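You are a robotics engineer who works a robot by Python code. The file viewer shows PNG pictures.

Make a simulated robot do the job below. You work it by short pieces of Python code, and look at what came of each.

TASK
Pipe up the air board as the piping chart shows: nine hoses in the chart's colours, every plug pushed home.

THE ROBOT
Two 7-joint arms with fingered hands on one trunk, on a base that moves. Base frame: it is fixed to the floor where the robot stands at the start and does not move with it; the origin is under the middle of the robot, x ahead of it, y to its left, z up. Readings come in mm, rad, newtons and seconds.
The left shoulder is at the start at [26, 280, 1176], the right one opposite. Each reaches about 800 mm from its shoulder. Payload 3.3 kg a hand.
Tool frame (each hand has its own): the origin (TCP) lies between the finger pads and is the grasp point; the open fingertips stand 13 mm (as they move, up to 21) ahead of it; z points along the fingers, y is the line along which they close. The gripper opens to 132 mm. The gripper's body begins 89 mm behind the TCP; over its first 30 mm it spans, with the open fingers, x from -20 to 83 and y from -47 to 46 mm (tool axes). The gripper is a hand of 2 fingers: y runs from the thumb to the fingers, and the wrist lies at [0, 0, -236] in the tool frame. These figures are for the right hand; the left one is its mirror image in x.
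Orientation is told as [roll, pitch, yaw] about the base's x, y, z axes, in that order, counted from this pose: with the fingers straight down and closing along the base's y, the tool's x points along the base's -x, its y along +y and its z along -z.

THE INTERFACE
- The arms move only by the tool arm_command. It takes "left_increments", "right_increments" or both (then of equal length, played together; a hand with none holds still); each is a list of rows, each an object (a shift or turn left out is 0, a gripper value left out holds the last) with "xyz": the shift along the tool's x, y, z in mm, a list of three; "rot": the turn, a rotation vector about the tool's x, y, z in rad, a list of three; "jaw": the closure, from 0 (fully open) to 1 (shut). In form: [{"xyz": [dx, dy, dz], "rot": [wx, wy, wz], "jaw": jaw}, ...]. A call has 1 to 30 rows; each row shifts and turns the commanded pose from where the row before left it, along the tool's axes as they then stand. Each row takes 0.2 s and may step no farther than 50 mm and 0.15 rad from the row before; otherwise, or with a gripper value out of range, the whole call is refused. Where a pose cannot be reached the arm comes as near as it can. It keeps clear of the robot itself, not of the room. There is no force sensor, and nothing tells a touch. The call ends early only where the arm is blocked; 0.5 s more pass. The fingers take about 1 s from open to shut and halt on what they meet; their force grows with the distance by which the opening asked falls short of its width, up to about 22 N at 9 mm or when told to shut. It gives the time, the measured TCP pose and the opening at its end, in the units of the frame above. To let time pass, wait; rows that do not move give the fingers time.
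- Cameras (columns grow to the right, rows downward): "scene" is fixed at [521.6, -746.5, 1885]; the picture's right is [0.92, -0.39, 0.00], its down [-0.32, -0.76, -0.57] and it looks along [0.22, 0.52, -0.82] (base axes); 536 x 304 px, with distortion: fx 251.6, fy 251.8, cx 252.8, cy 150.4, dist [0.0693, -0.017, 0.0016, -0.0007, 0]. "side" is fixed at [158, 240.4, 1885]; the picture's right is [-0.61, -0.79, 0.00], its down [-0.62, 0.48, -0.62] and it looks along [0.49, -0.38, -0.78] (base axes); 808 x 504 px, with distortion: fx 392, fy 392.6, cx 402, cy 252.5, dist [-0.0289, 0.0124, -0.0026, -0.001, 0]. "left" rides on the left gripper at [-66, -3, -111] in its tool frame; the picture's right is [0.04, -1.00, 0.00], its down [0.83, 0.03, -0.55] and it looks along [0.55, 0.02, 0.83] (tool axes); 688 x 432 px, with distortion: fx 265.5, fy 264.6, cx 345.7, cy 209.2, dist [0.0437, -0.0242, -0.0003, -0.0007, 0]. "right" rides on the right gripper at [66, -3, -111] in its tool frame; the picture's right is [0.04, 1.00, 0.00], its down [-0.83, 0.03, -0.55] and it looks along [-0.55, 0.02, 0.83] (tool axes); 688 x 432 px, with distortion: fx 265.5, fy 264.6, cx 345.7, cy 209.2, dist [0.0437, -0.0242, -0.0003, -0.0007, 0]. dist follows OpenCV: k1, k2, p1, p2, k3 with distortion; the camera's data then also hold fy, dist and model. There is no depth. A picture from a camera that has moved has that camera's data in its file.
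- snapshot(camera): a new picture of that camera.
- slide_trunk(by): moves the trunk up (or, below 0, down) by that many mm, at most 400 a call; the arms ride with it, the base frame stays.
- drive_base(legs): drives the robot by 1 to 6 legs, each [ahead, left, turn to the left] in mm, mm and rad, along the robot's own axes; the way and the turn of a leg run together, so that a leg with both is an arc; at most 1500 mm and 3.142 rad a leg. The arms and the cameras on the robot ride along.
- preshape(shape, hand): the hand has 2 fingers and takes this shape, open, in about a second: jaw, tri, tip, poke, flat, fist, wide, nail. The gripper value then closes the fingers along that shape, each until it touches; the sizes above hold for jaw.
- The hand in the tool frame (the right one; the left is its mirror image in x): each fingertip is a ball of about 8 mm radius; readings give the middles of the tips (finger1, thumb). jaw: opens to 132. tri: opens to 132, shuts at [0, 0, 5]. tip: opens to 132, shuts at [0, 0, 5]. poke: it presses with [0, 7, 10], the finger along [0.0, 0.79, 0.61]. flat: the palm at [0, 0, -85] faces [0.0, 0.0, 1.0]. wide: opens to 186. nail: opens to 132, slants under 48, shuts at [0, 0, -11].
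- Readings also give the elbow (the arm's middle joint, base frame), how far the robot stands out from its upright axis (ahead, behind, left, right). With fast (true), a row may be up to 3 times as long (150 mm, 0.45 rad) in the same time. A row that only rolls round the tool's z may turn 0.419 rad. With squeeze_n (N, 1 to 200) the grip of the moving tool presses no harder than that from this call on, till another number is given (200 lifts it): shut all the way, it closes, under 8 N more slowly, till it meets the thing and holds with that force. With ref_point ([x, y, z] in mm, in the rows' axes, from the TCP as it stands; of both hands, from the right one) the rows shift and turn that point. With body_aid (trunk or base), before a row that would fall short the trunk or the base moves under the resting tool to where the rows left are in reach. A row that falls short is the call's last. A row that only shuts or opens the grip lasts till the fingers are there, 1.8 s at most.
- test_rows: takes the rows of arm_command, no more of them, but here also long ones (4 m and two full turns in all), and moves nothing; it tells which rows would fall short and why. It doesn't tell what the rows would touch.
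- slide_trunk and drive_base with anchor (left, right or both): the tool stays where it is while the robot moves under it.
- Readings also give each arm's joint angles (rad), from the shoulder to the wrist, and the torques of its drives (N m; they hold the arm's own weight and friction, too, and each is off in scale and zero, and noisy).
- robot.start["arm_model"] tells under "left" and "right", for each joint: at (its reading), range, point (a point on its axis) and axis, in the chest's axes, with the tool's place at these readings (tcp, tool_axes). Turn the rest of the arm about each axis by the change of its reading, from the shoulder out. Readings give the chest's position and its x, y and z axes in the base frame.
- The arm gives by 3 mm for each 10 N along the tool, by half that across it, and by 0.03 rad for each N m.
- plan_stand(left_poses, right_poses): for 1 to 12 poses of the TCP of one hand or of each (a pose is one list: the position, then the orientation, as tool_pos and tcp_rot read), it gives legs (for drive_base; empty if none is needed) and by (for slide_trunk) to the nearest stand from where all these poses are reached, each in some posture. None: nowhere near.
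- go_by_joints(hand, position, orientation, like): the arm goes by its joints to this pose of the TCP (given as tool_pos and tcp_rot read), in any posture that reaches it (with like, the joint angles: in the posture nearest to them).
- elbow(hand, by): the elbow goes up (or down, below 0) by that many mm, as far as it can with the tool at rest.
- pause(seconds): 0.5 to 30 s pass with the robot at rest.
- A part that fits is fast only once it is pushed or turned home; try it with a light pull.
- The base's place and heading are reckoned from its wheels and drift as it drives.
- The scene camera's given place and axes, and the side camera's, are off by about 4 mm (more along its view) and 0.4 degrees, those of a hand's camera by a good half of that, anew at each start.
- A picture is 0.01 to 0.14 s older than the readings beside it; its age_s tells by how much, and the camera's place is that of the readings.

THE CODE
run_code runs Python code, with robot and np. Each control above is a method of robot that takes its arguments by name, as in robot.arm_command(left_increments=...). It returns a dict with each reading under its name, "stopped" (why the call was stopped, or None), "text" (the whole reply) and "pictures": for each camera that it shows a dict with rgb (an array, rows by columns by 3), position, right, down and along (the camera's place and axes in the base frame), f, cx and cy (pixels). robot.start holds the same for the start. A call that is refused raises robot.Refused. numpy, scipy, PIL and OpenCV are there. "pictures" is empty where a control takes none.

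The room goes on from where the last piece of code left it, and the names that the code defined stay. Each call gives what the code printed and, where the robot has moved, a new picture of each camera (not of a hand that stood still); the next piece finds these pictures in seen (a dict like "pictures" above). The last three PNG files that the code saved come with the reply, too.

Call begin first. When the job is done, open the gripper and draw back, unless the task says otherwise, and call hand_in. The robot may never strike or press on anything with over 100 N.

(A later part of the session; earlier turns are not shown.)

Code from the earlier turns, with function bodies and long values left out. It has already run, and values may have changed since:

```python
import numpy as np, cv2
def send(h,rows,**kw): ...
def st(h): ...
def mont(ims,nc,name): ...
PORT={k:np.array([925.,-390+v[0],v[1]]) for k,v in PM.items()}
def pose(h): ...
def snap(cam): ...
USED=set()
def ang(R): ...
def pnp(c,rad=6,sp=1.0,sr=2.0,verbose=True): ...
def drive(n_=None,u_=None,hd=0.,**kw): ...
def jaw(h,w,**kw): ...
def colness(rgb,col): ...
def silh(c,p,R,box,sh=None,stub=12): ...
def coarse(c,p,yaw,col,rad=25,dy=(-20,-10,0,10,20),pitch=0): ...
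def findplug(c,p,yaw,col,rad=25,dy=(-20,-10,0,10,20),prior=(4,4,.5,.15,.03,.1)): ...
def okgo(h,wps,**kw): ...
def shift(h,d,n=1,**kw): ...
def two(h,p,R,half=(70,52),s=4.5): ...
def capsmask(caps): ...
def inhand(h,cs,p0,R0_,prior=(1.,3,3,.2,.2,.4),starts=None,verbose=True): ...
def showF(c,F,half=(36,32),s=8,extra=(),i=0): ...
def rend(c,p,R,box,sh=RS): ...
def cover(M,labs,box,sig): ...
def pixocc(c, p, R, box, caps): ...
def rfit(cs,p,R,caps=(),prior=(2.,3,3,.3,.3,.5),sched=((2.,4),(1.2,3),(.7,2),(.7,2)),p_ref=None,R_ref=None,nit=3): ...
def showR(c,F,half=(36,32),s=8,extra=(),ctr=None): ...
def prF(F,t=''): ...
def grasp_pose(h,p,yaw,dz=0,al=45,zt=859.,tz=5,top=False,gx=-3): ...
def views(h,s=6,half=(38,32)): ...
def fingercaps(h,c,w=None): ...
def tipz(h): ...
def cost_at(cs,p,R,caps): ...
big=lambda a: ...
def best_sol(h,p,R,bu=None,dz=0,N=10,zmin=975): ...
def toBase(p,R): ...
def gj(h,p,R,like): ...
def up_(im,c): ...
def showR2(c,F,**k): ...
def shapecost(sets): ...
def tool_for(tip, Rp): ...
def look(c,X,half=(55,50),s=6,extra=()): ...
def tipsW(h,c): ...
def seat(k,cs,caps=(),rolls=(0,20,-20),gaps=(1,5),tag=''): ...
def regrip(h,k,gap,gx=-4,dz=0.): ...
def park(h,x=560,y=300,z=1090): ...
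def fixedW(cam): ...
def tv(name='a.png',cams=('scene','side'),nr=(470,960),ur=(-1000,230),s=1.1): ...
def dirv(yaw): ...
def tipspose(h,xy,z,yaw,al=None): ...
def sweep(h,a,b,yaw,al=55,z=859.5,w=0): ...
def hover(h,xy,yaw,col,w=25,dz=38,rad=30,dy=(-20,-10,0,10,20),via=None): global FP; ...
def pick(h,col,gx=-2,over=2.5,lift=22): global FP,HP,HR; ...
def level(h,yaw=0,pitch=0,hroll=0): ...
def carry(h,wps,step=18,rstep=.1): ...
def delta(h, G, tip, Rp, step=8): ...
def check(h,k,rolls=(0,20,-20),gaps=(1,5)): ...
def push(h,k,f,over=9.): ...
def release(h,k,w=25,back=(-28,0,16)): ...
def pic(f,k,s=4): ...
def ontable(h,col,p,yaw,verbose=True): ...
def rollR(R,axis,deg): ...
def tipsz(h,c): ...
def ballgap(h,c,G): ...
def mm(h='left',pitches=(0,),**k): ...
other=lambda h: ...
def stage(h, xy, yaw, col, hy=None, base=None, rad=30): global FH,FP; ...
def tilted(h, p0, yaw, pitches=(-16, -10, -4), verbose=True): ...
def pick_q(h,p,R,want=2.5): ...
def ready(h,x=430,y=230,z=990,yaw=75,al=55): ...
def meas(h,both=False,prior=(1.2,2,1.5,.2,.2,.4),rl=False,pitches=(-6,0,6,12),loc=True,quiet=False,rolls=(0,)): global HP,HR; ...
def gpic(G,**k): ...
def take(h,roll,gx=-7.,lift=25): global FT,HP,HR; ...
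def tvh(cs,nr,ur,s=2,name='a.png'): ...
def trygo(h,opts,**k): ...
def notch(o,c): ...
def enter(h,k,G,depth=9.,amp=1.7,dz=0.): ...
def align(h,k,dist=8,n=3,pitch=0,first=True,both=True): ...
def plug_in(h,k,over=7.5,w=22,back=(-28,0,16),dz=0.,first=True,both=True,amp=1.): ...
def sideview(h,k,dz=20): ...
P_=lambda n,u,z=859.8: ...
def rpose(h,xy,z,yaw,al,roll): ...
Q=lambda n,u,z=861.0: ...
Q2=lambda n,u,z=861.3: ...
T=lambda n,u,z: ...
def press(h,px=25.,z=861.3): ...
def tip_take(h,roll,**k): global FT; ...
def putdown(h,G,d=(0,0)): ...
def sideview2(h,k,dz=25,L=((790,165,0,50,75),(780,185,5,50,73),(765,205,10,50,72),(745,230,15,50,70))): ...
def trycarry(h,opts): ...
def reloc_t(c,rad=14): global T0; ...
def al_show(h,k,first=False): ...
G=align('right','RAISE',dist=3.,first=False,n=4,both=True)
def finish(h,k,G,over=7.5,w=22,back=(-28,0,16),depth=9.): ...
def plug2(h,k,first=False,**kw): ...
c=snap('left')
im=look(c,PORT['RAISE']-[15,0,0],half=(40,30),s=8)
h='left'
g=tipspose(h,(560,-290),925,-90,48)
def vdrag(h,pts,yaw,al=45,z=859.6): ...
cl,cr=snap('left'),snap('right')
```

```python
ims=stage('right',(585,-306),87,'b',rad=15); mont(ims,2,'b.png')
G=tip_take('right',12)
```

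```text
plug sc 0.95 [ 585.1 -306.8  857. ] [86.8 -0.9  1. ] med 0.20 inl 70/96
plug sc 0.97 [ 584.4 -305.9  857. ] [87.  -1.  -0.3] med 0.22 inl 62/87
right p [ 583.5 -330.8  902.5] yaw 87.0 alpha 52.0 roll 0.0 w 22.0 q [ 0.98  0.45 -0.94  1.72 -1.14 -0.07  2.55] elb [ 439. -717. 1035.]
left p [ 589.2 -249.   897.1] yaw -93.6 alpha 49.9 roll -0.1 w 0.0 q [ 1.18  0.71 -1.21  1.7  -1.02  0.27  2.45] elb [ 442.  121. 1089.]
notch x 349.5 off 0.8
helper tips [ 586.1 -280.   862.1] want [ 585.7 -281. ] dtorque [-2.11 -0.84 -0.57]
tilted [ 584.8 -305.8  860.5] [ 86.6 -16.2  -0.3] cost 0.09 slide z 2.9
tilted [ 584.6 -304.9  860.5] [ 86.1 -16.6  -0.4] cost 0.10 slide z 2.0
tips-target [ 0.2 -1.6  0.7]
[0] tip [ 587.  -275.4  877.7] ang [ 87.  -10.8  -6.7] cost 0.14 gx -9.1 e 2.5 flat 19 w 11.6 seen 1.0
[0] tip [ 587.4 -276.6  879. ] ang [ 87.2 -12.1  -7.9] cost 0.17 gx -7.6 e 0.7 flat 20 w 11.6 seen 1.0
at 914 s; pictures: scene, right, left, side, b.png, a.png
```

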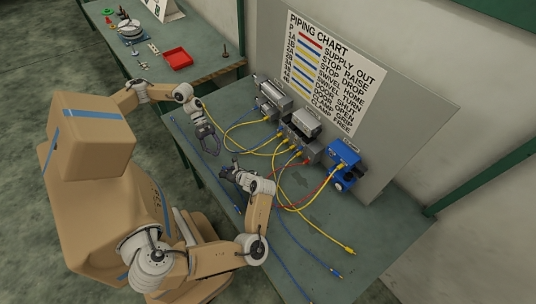

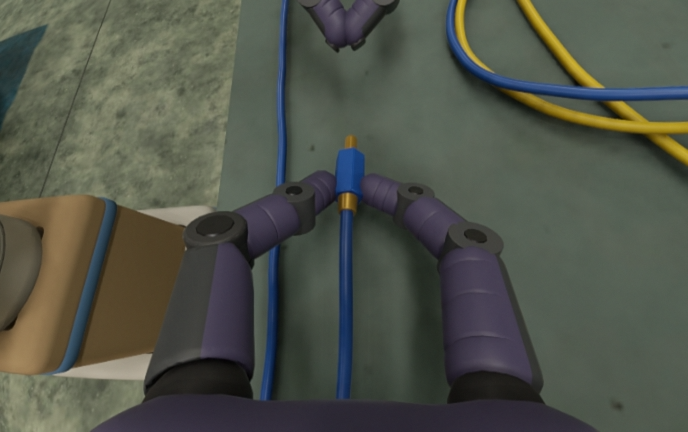

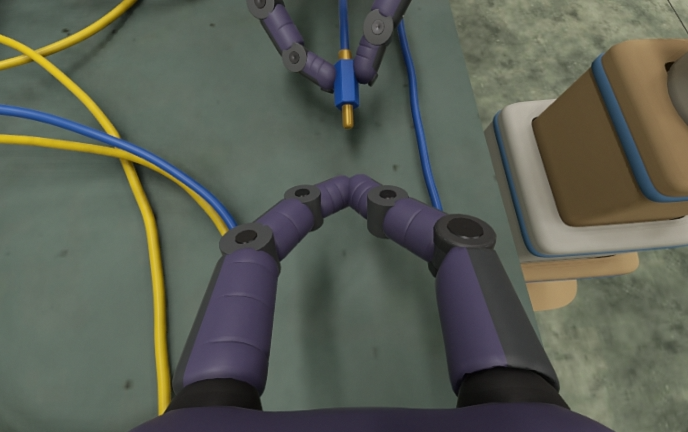

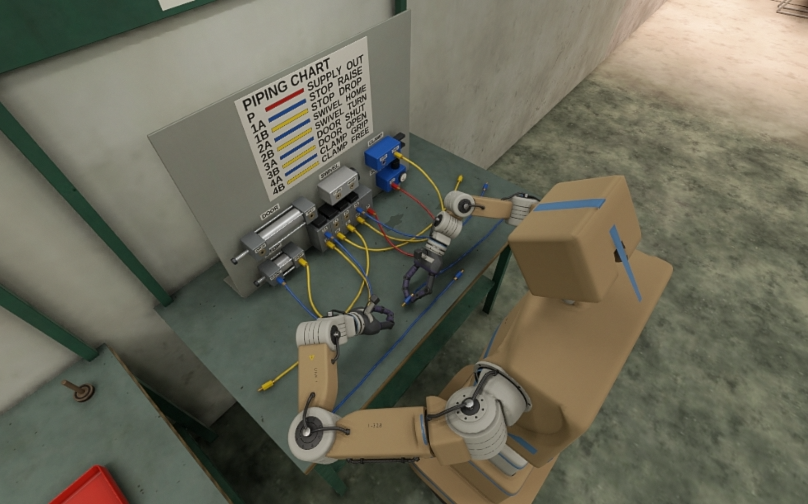

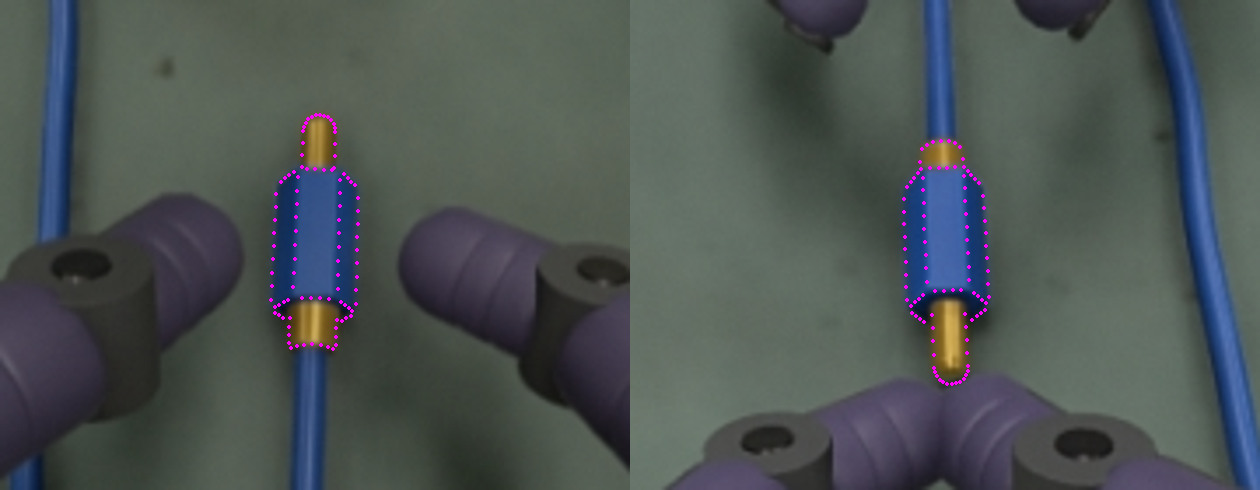

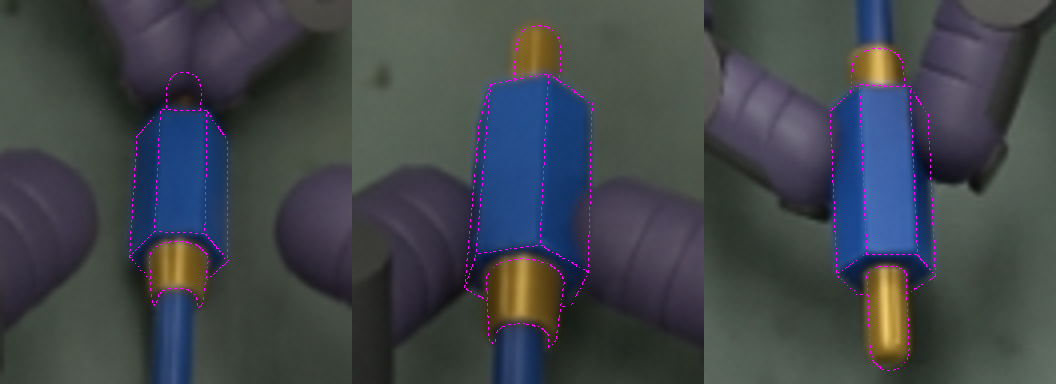

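```python
ready('left',420,270,1010)
carry('right',[(610,-305,930,84),(700,-310,985,68)])
drive(248,-142,anchor='right'); st('right')
G=meas('right',pitches=(0,5),loc=False)
trycarry('right',[[(800,-325,980,32),(848,-342,958,0)],[(820,-330,970,40),(852,-342,956,0)]])
sideview('right','2A',dz=25)
G=meas('right',rl=True,pitches=(0,5)); mont([gpic(G)],1,'a.png')
```

```text
left p [ 609.5  -58.7 1010.1] yaw -75.0 alpha 54.8 roll 0.3 w 0.0 q [ 1.2   1.26 -0.97  1.78 -1.07  0.58  2.54] elb [ 327.  222. 1153.]
right p [ 694.6 -321.9  987.2] yaw 69.4 alpha 64.1 roll 0.2 w 11.6 q [ 1.02  0.38 -0.78  1.56 -0.99 -0.14  2.6 ] elb [ 455. -702. 1047.]
base [ 248.65 -137.74   -0.  ]
right p [ 693.5 -320.8  988.8] yaw 69.9 alpha 64.0 roll 0.2 w 11.6 q [ 0.77  0.94 -0.52  1.85 -1.04  0.25  2.6 ] elb [ 409. -644. 1063.]
[0] tip [ 710.  -280.7  985.1] ang [ 68.7   3.3 -20.4] cost 0.20 gx -9.2 e 3.0 flat 20 w 11.6 seen 1.0
right p [ 835.6 -340.3  962.3] yaw 1.6 alpha 60.3 roll 0.4 w 11.5 q [ 0.71  0.45 -0.66  1.88 -0.38 -1.27  2.69] elb [ 458. -528.  987.]
left p [ 799.7 -147.7  963.8] yaw -61.8 alpha 74.8 roll 0.4 w 48.8 q [ 0.98  0.45 -1.03  1.47 -0.47 -0.01  2.54] elb [ 502.  247. 1032.]
pnp right 10 d [ 0.5  1.4  1.1  0.3  1.  -7.2] rms 0.06
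[10] tip [ 876.2 -339.8  962.7] ang [  2.3   4.6 -22.5] cost 0.22 gx -8.1 e 1.3 flat 22 w 11.5 seen 1.0
at 930 s; pictures: scene, right, left, side, a.png
```

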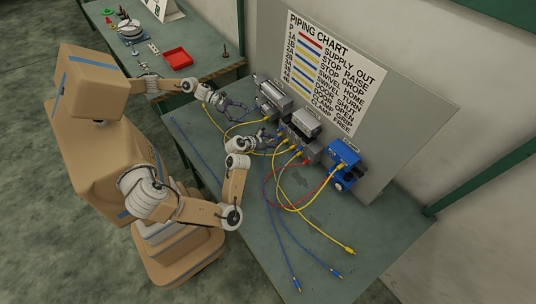

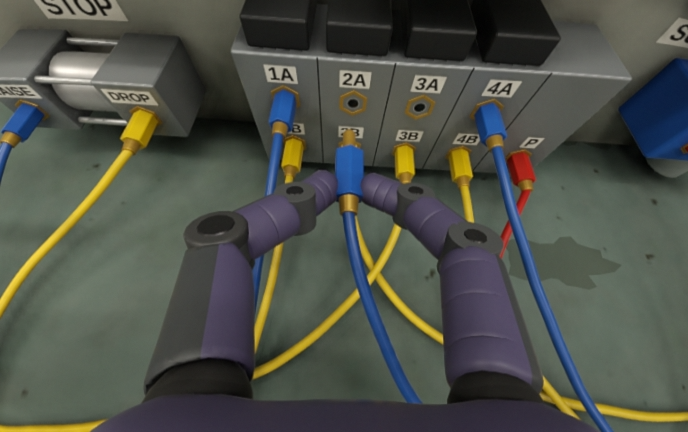

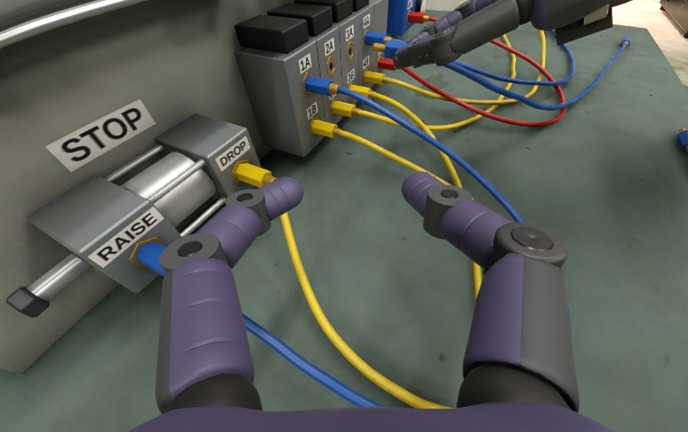

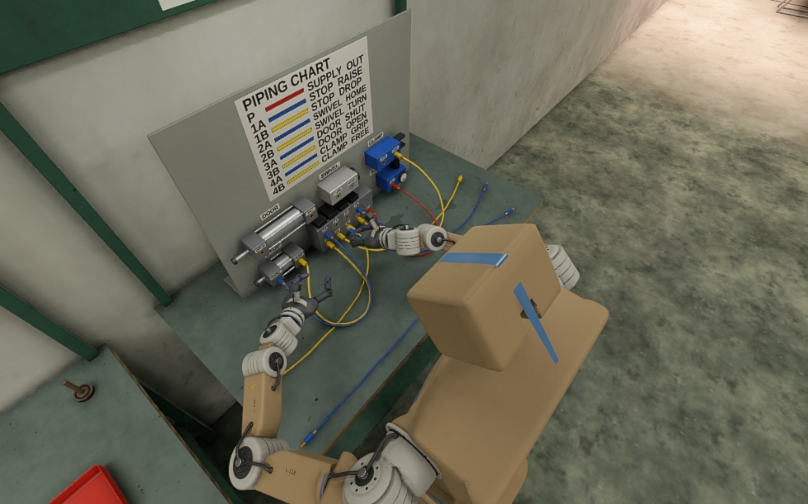

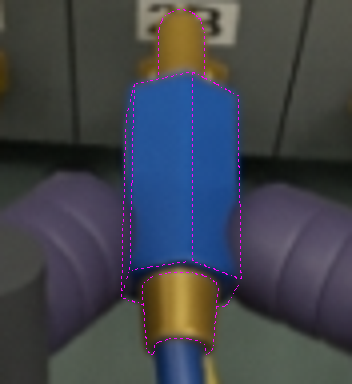

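```python
plug2('right','2A')
```

```text
[10] tip [ 875.2 -339.8  963.4] ang [  2.2   3.6 -25.1] cost 0.31 gx -7.2 e -0.2 flat 25 w 11.5 seen 1.0
[10] tip [ 916.  -339.9  936.7] ang [  0.   -0.1 -23.5] cost 0.25 gx -7.3 e 0.1 flat 24 w 11.5 seen 1.0
[10] tip [ 916.  -339.9  936.7] ang [  0.   -0.2 -23.6] cost 0.23 gx -7.3 e 0.0 flat 24 w 11.5 seen 1.0
[9] tip [ 921.8 -341.5  939. ] ang [ -0.2   0.6 -24.9] cost 0.21 gx -7.2 e -0.2 flat 25 w 11.5 seen 1.0
[9] 2A gap 10.3 off [ 0.2 -0. ] ang [ -0.1   0.9 -25. ] cost 0.18
    tips-port [-29.9   1.5  -1.5] w 11.5
[8] 2A gap 0.2 off [ 0.1 -0. ] ang [  0.2  -0.8 -23.9] cost 0.22
    tips-port [-18.5   1.7  -0.6] w 12.4
[8] 2A gap 0.0 off [ 0.1 -0. ] ang [  0.2  -0.8 -25.4] cost 0.19
    tips-port [-43.8   1.2  15. ] w 21.4
right p [ 878.  -341.   955.7] yaw -1.2 alpha 57.2 roll 0.0 w 21.4 q [ 0.76  0.31 -0.6   1.65 -0.28 -1.24  2.51] elb [ 474. -496.  986.]
at 939 s; pictures: scene, right, side, a.png
```

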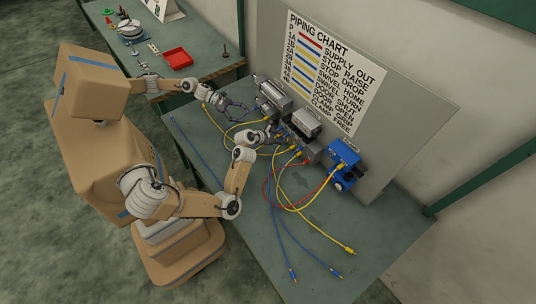

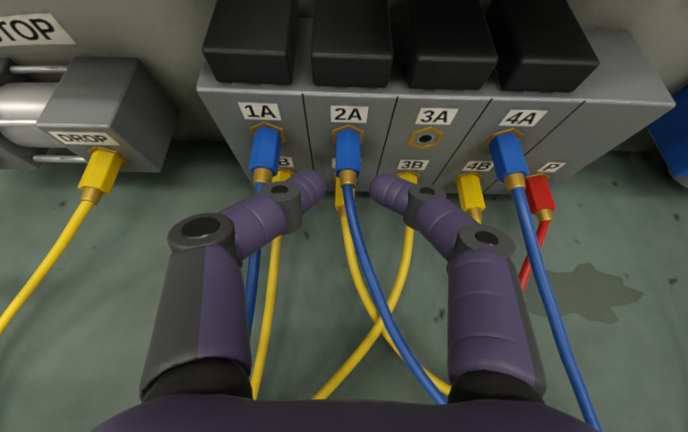

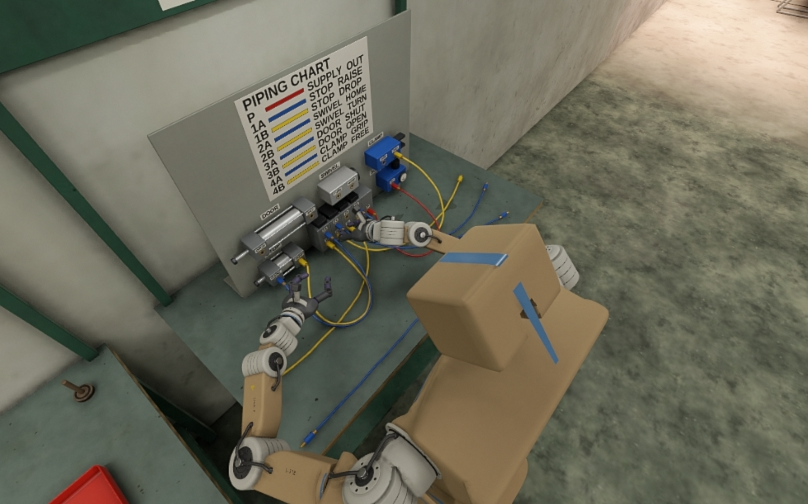

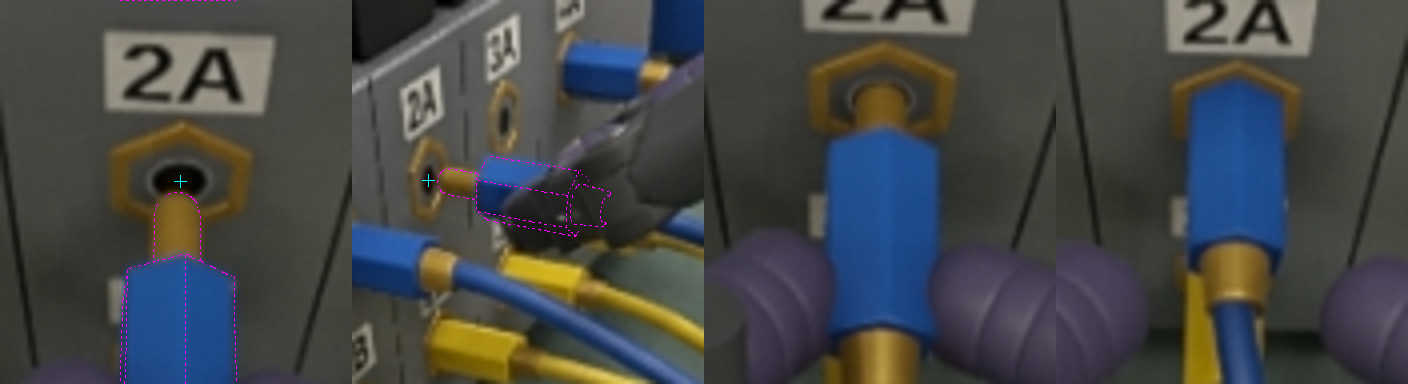

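```python
shift('right',[-35,0,55],2)
c=snap('left');im=look(c,PORT['2A']-[15,0,0],half=(40,30),s=8);mont([im],1,'b.png')
ready('right',390,260,1020); ready('left',400,270,1020)
drive(175,-490)
ims=stage('left',(531,-488),-90,'b',rad=20); mont(ims,2,'a.png')
```

```text
right p [ 640.2 -393.2 1018.9] yaw 75.0 alpha 55.2 roll -0.0 w 21.3 q [ 1.08  1.27 -0.81  1.93 -1.06  0.53  2.64] elb [ 366. -691. 1148.]
left p [ 649.4  135.2 1019.6] yaw -74.8 alpha 55.6 roll -0.3 w 49.0 q [ 1.14  1.32 -0.88  1.86 -1.05  0.59  2.6 ] elb [ 369.  417. 1157.]
base [ 168.9  -498.31   -0.  ]
plug sc 0.97 [ 532.2 -485.5  857. ] [-90.1   0.1   0.3] med 0.20 inl 75/98
plug sc 0.95 [ 532.7 -487.7  857. ] [-90.4  -0.7   1.9] med 0.24 inl 65/92
left p [ 532.4 -459.3  903.5] yaw -89.9 alpha 52.0 roll 0.1 w 21.6 q [ 1.04  0.68 -1.11  1.93 -0.98  0.05  2.62] elb [ 407.  -60. 1064.]
right p [ 533.  -548.   898.4] yaw 89.7 alpha 50.2 roll 0.0 w 0.0 q [ 1.02  0.67 -1.07  1.92 -1.04  0.03  2.61] elb [ 406. -946. 1062.]
at 955 s; pictures: scene, right, left, side, b.png, a.png
```

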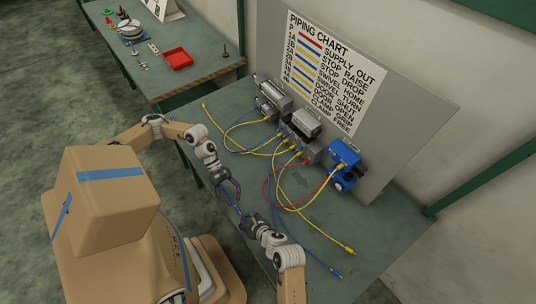

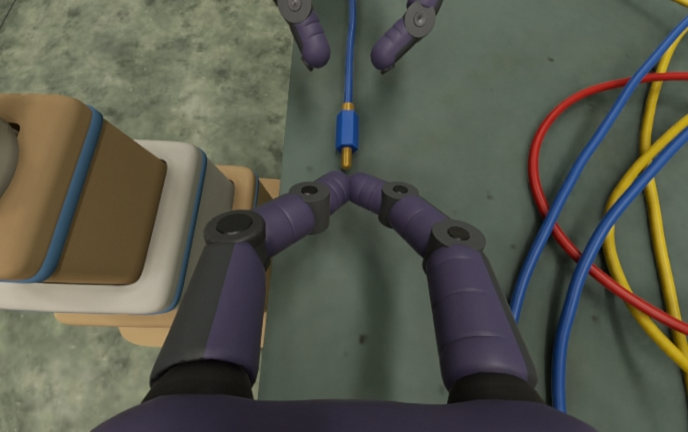

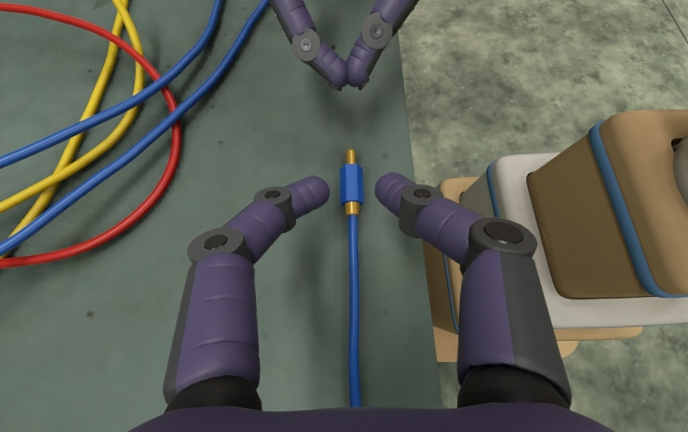

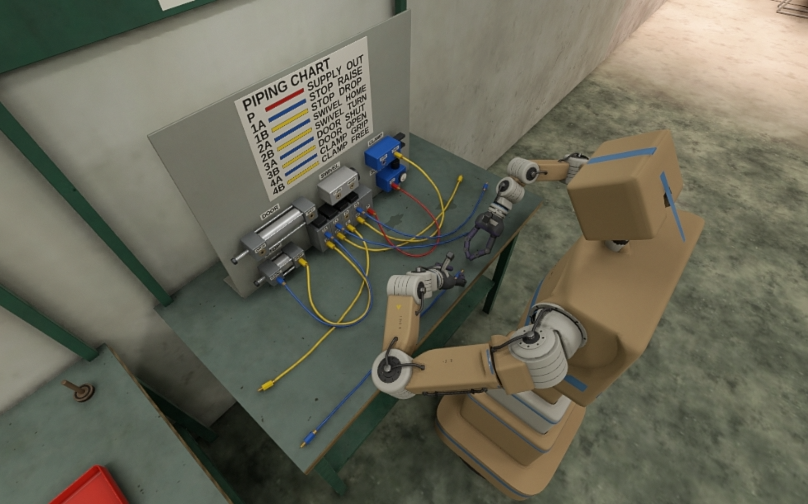

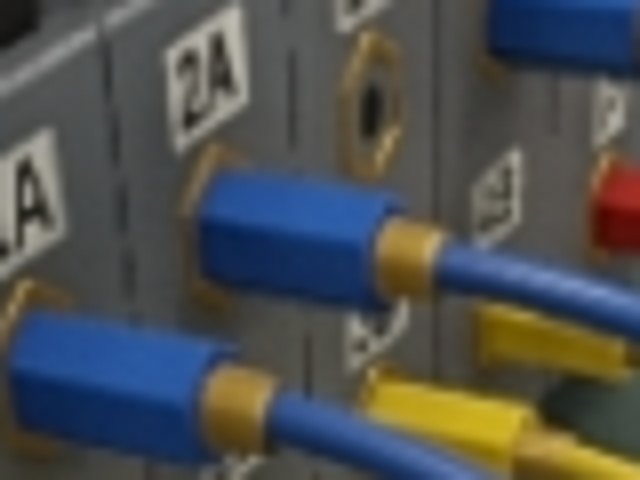

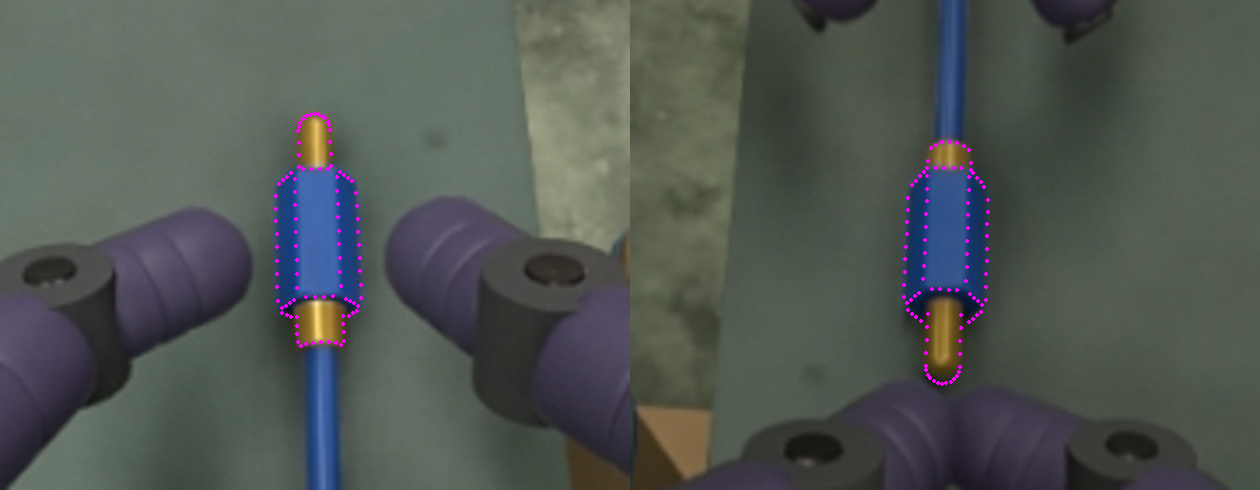

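```python
G=tip_take('left',-12)
```

```text
notch x 349.0 off 1.5
helper tips [ 531.  -510.1  863.1] want [ 532.5 -512.7] dtorque [-0.9   0.63 -0.06]
tilted [ 531.2 -485.1  860.2] [-90.2 -14.5   1.3] cost 0.14 slide z 1.2
tilted [ 530.7 -486.2  860.1] [-91.7 -13.8   1.3] cost 0.13 slide z 2.3
tips-target [ 3.  -0.4  1.3]
[0] tip [ 530.2 -513.8  875.3] ang [-91.6  -9.6   8.6] cost 0.16 gx -6.3 e 2.4 flat -21 w 11.4 seen 1.0
[0] tip [ 530.8 -512.9  876.1] ang [-91.6 -10.9   8.6] cost 0.19 gx -5.3 e 0.9 flat -21 w 11.4 seen 1.0
at 964 s; pictures: scene, right, left, side, a.png
```

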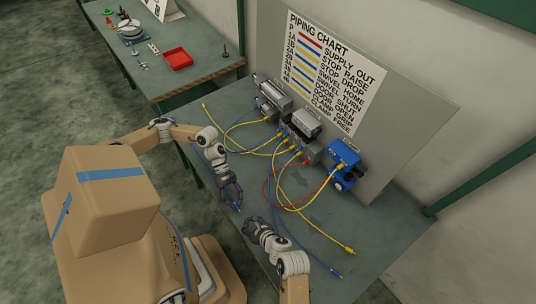

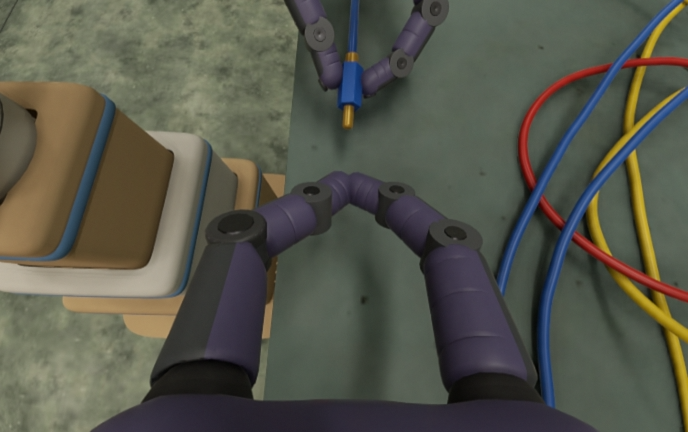

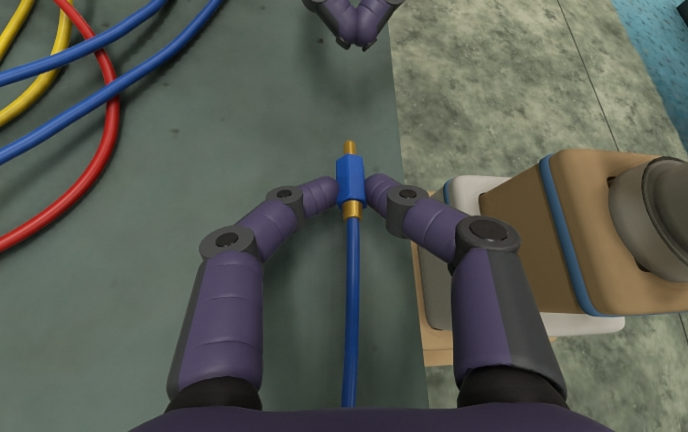

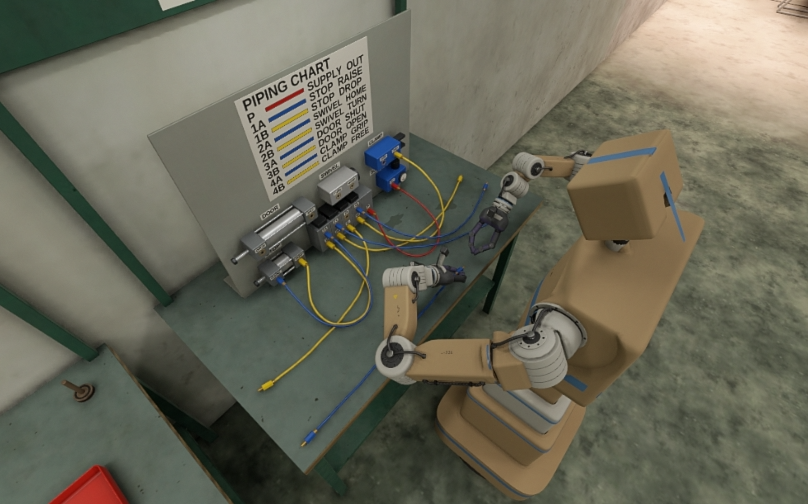

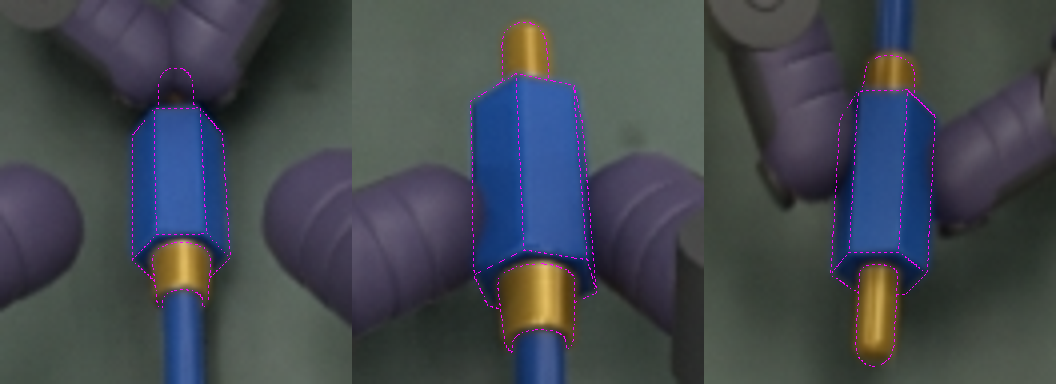

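```python
ready('right',380,250,1020)
carry('left',[(560,-485,930,-88),(680,-470,985,-72)])
drive(250,-590,anchor='left'); st('left')
G=meas('left',pitches=(0,5),loc=False)
trycarry('left',[[(820,-440,975,-35),(850,-390,958,0)],[(835,-450,970,-45),(855,-420,962,-18),(855,-390,955,0)]])
via=tipspose('right',(665,-640,),1015,58,65)
trygo('right',[[via,tipspose('right',(n_,u_),z_,y_,a_)] for n_,u_,z_,y_,a_ in [(775,-520,972,38,74),(770,-535,975,42,72),(760,-550,980,45,70),(745,-570,985,48,70)]]);jaw('right',45);st('right')
G=meas('left',rl=True,pitches=(0,5)); mont([gpic(G)],1,'a.png')
```

```text
right p [ 547.6 -746.4 1018.1] yaw 75.2 alpha 54.9 roll 0.1 w 0.0 q [ 1.02  1.33 -0.76  2.05 -1.    0.52  2.72] elb [  279. -1060.  1153.]
left p [ 678.2 -461.8  987.3] yaw -72.7 alpha 63.1 roll 0.2 w 11.4 q [ 1.14  0.58 -0.98  1.58 -0.88  0.1   2.66] elb [ 431.  -80. 1080.]
base [ 255.33 -593.51    0.  ]
left p [ 678.8 -462.9  986.8] yaw -72.7 alpha 63.1 roll 0.2 w 11.4 q [ 0.94  1.   -0.87  2.   -0.81  0.19  2.75] elb [ 428.  -86. 1087.]
[0] tip [ 690.5 -500.7  984.2] ang [-72.1   3.7  21.3] cost 0.36 gx -6.3 e 2.5 flat -21 w 11.4 seen 1.0
left p [ 839.7 -391.8  962. ] yaw -1.1 alpha 59.6 roll -0.1 w 10.6 q [ 0.71  0.45 -0.63  1.9  -0.5  -1.29  2.79] elb [ 466. -200.  989.]
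right hand would fall short: row 5, 6 (row 5: joint 5, 7 at its end (1 is at the shoulder); short by 34.0 mm and 0.052 rad; another posture of the arm reaches the last pose; with body_aid the robot looks for a place from which the rows are in reach)
right fingertips at the last pose, as now bent (base frame): [[858.0, -384.0, 985.0], [851.0, -381.0, 986.0]]
Traceback (most recent call last):
  File "code141", line 7, in <module>
    trygo('right',[[via,tipspose('right',(n_,u_),z_,y_,a_)] for n_,u_,z_,y_,a_ in [(775,-520,972,38,74),(770,-535,975,42,72),(760,-550,980,45,70),(745,-570,985,48,70)]]);jaw('right',45);st('right')
    ~~~~~^^^^^^^^^^^^^^^^^^^^^^^^^^^^^^^^^^^^^^^^^^^^^^^^^^^^^^^^^^^^^^^^^^^^^^^^^^^^^^^^^^^^^^^^^^^^^^^^^^^^^^^^^^^^^^^^^^^^^^^^^^^^^^^^^^^^^^^^^^^^^^^^^^^^^^^^^^^^^^^^
  File "code74", line 6, in trygo
    print(t_['text']);raise RuntimeError('out of reach')
                      ^^^^^^^^^^^^^^^^^^^^^^^^^^^^^^^^^^
RuntimeError: out of reach
at 977 s; pictures: scene, right, left, side
```

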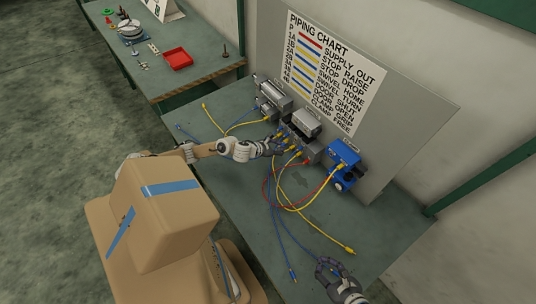

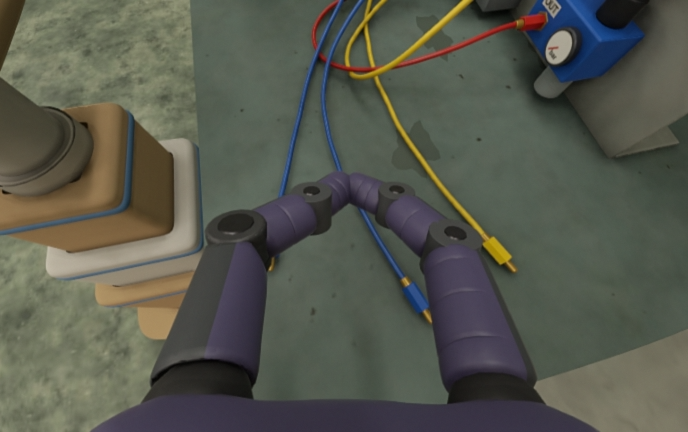

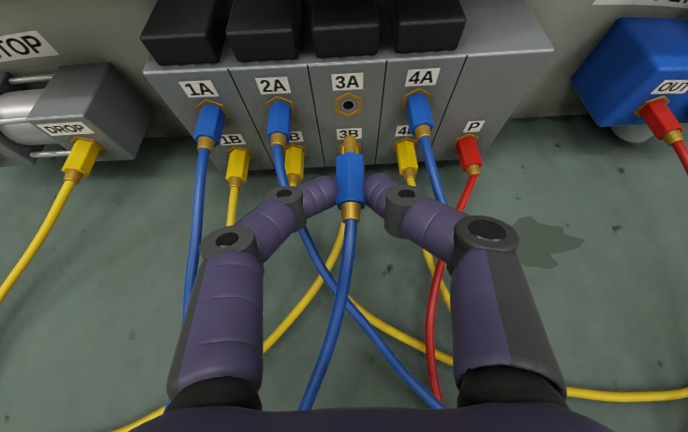

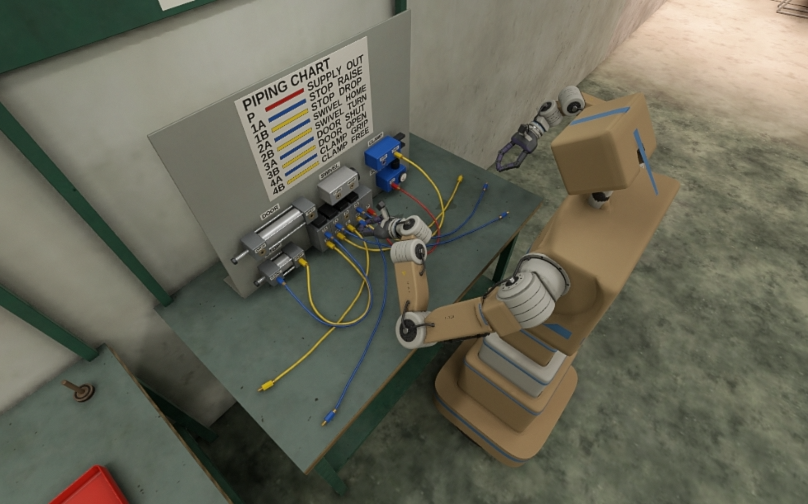

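```python
opts=[]
for tg in [(775,-520,972,40,76),(770,-535,975,45,76),(760,-550,980,48,76)]:
    for v in [(680,-650,1005,70,75),(690,-640,1000,68,78),(680,-660,1000,78,72),(700,-640,1005,75,75)]:
        opts.append([tipspose('right',v[:2],v[2],v[3],v[4]),tipspose('right',tg[:2],tg[2],tg[3],tg[4])])
trygo('right',opts);jaw('right',45);st('right')
G=meas('left',rl=True,pitches=(0,5)); mont([gpic(G)],1,'a.png')
```

```text
right p [ 771.3 -522.7  974.5] yaw 39.8 alpha 75.9 roll -0.0 w 45.1 q [ 0.72  0.19 -1.07  1.77  0.02 -0.75  2.27] elb [ 473. -911.  967.]
pnp left 8 d [-1.6  2.2  0.8 -1.2  2.6 -1.8] rms 0.04
[8] tip [ 875.4 -388.   962.6] ang [-2.4  4.7 22.1] cost 0.25 gx -5.5 e 0.9 flat -22 w 10.6 seen 1.0
at 981 s; pictures: scene, right, side, a.png
```

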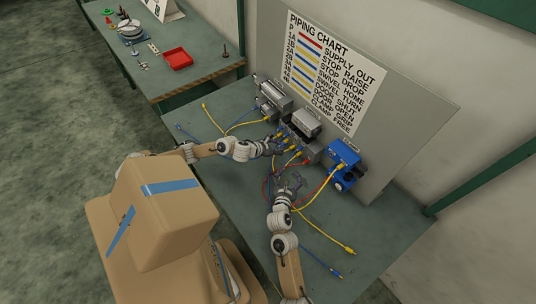

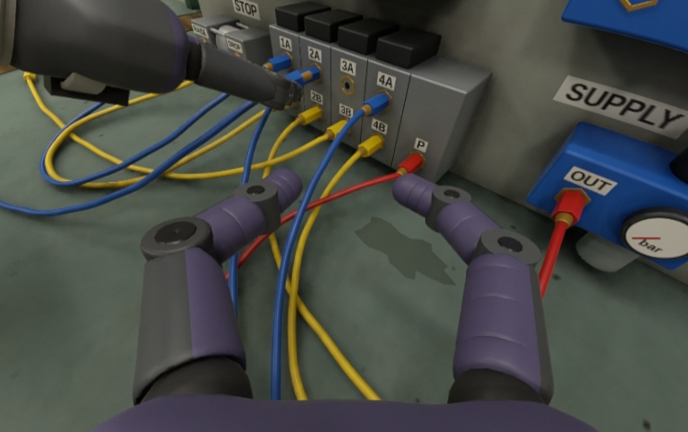

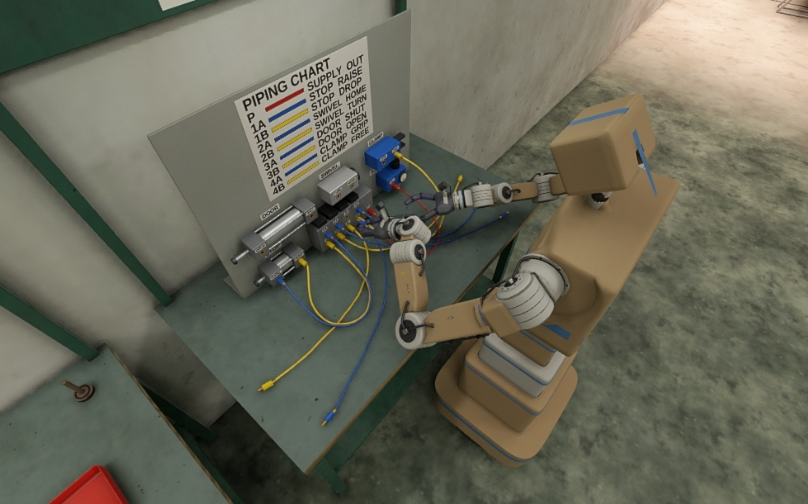

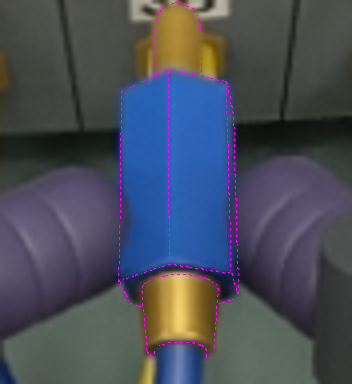

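```python
k='3A';align('left',k,dist=11.,first=False,n=1,both=True);G=align('left',k,dist=4,first=False,n=4,both=True);print([c.get('ks') for c in G['cs']])
mont([gpic(G,extra=[PORT[k]],ctr=G['tip'],s=7),showR2(G['cs'][1],G,s=7,half=(44,48),extra=[PORT[k]])],2,'a.png')
```

```text
[8] tip [ 874.9 -388.   962.9] ang [-2.4  3.9 23. ] cost 0.25 gx -5.0 e 0.1 flat -23 w 10.6 seen 1.0
[7] tip [ 914.3 -391.1  937.9] ang [-0.4  1.1 22.9] cost 0.26 gx -5.8 e 1.6 flat -23 w 10.6 seen 1.0
[7] tip [ 914.4 -391.1  937.9] ang [-0.3  1.1 22.7] cost 0.25 gx -5.8 e 1.6 flat -23 w 10.6 seen 1.0
[7] tip [ 921.9 -390.2  938.1] ang [-0.3  0.6 22. ] cost 0.22 gx -5.3 e 0.7 flat -22 w 10.6 seen 1.0
[['p', '1a', '1b', '2a', '3A', '3a', '4a'], ['out', 'p', '2a', '3a', '4a', '4b']]
at 984 s; pictures: scene, left, side, a.png
```

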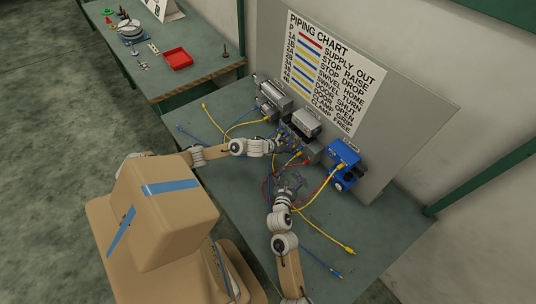

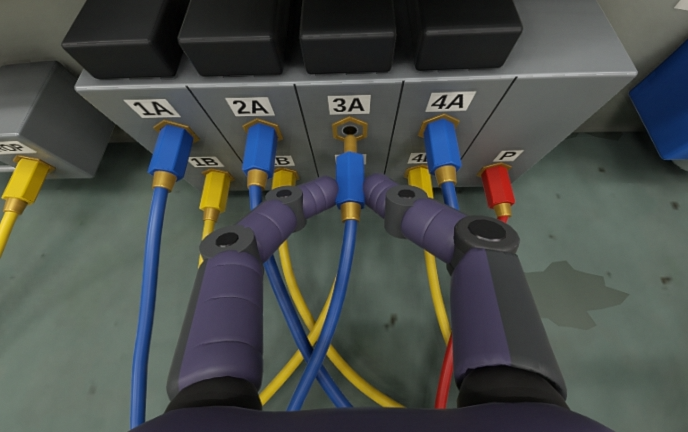

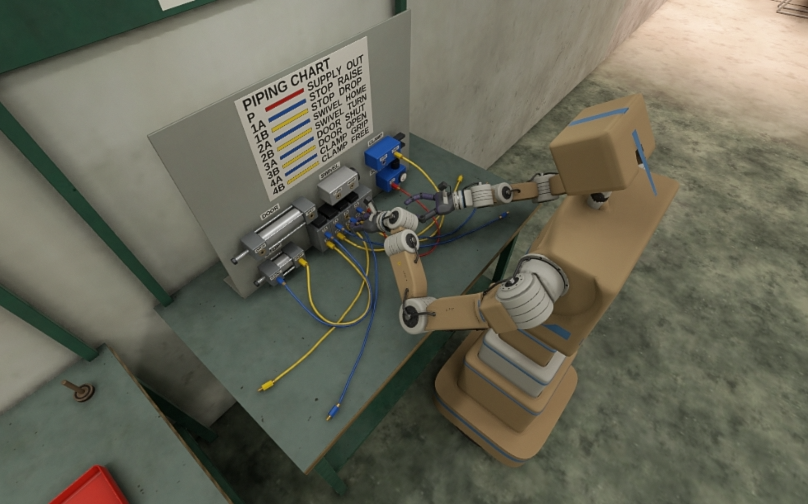

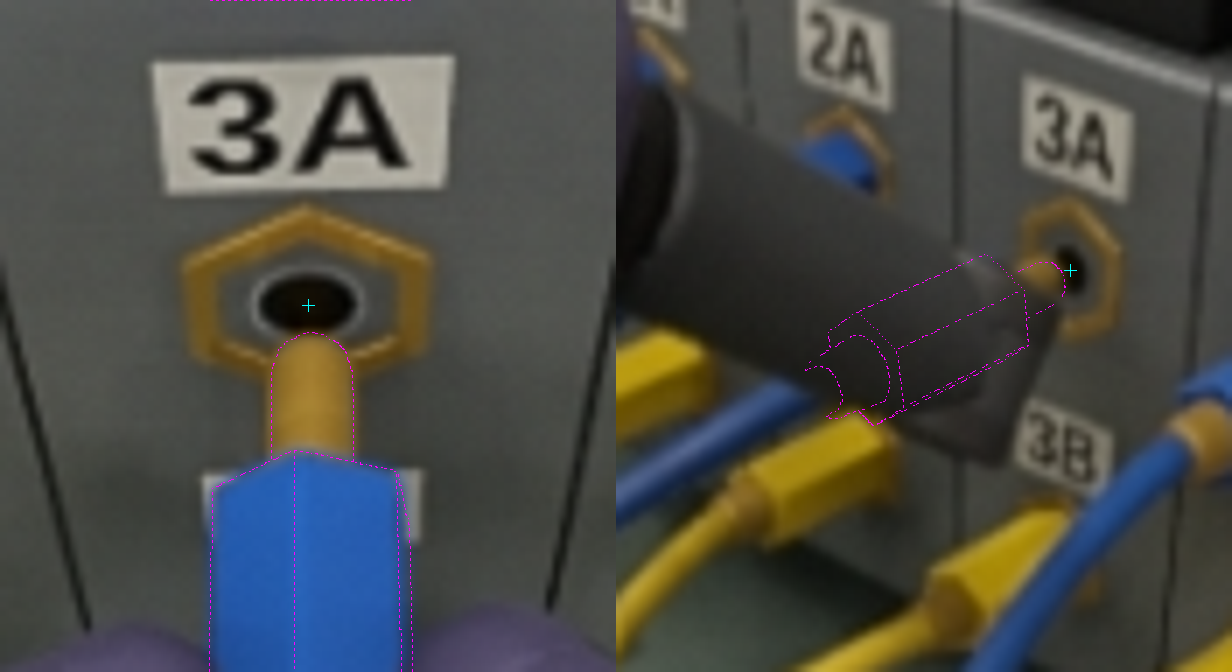

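```python
finish('left','3A',G)
```

```text
[6] 3A gap 9.1 off [-0.2 -0. ] ang [ 0.  -0.8 22.4] cost 0.23
    tips-port [-27.2  -0.6   0.5] w 10.6
[6] 3A gap 0.0 off [-0.4 -0.1] ang [ 0.4 -1.3 23.2] cost 0.29
    tips-port [-15.9  -1.   -0.2] w 11.8
[6] 3A gap 0.1 off [-0.  0.] ang [-0.1 -1.1 26.9] cost 0.26
    tips-port [-41.8  -2.1  16.1] w 20.7
left p [ 879.2 -392.9  956.5] yaw 1.1 alpha 55.7 roll 0.0 w 20.7 q [ 0.75  0.28 -0.55  1.66 -0.31 -1.3   2.49] elb [ 482. -251.  987.]
at 990 s; pictures: scene, left, side, a.png
```

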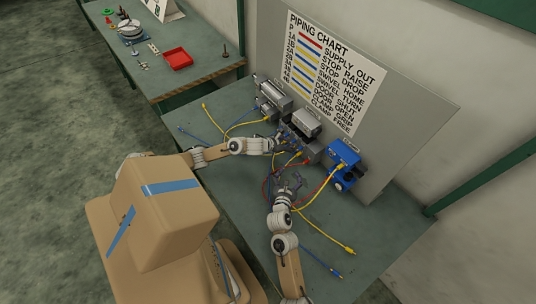

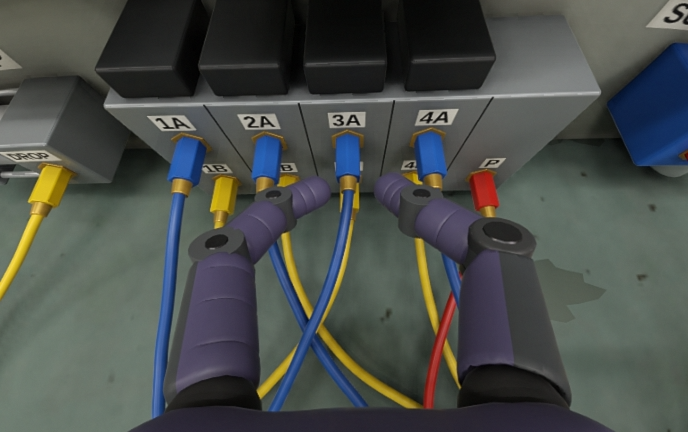

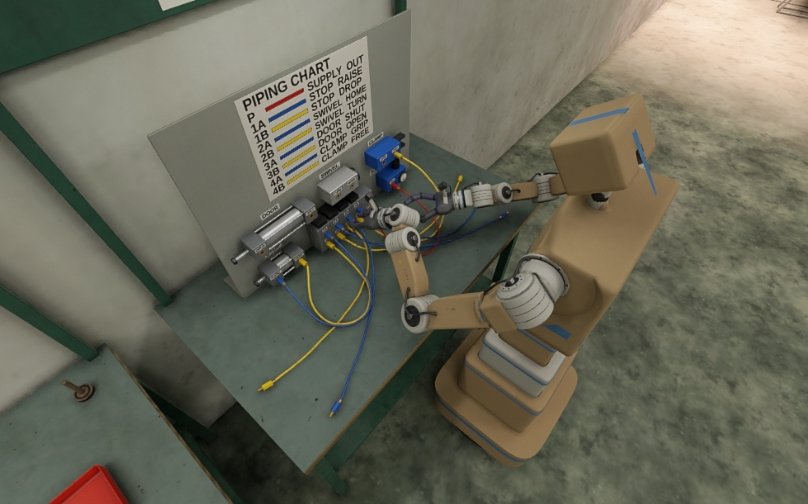

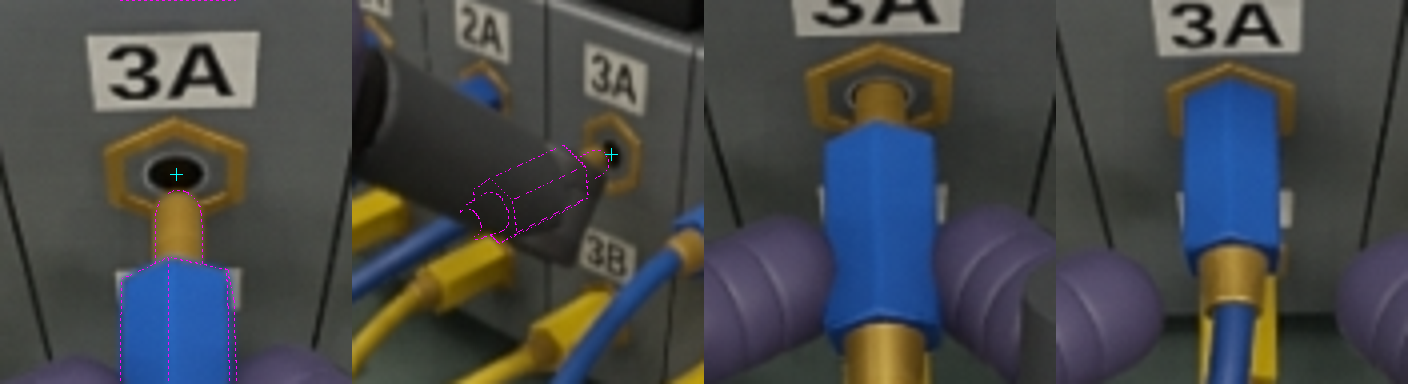

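```python
shift('left',[-35,0,55],2)
c=snap('right');im=look(c,PORT['3A']-[15,0,0],half=(50,35),s=8);mont([im],1,'b.png')
ready('left',390,270,1020)
trygo('right',[[tipspose('right',v[:2],v[2],v[3],v[4])] for v in [(680,-650,1005,70,75),(690,-640,1000,68,78),(680,-660,1000,78,72),(700,-640,1005,75,75)]])
ready('right',390,260,1020)
drive(215,-880)
cl,cr=snap('left'),snap('right')
tvh([cl,cr],(480,860),(-1020,-450),s=1.8)
```

```text
left p [ 643.6 -321.  1020.1] yaw -74.8 alpha 55.4 roll 0.0 w 20.3 q [ 1.06  1.32 -0.78  1.92 -1.07  0.58  2.62] elb [ 363.  -38. 1152.]
right p [ 642.  -849.9 1019.9] yaw 75.1 alpha 55.2 roll 0.0 w 44.8 q [ 1.02  1.29 -0.73  1.93 -1.08  0.54  2.63] elb [  369. -1151.  1143.]
base [ 214.93 -887.28   -0.01]
at 1000 s; pictures: scene, right, left, side, b.png, a.png
```

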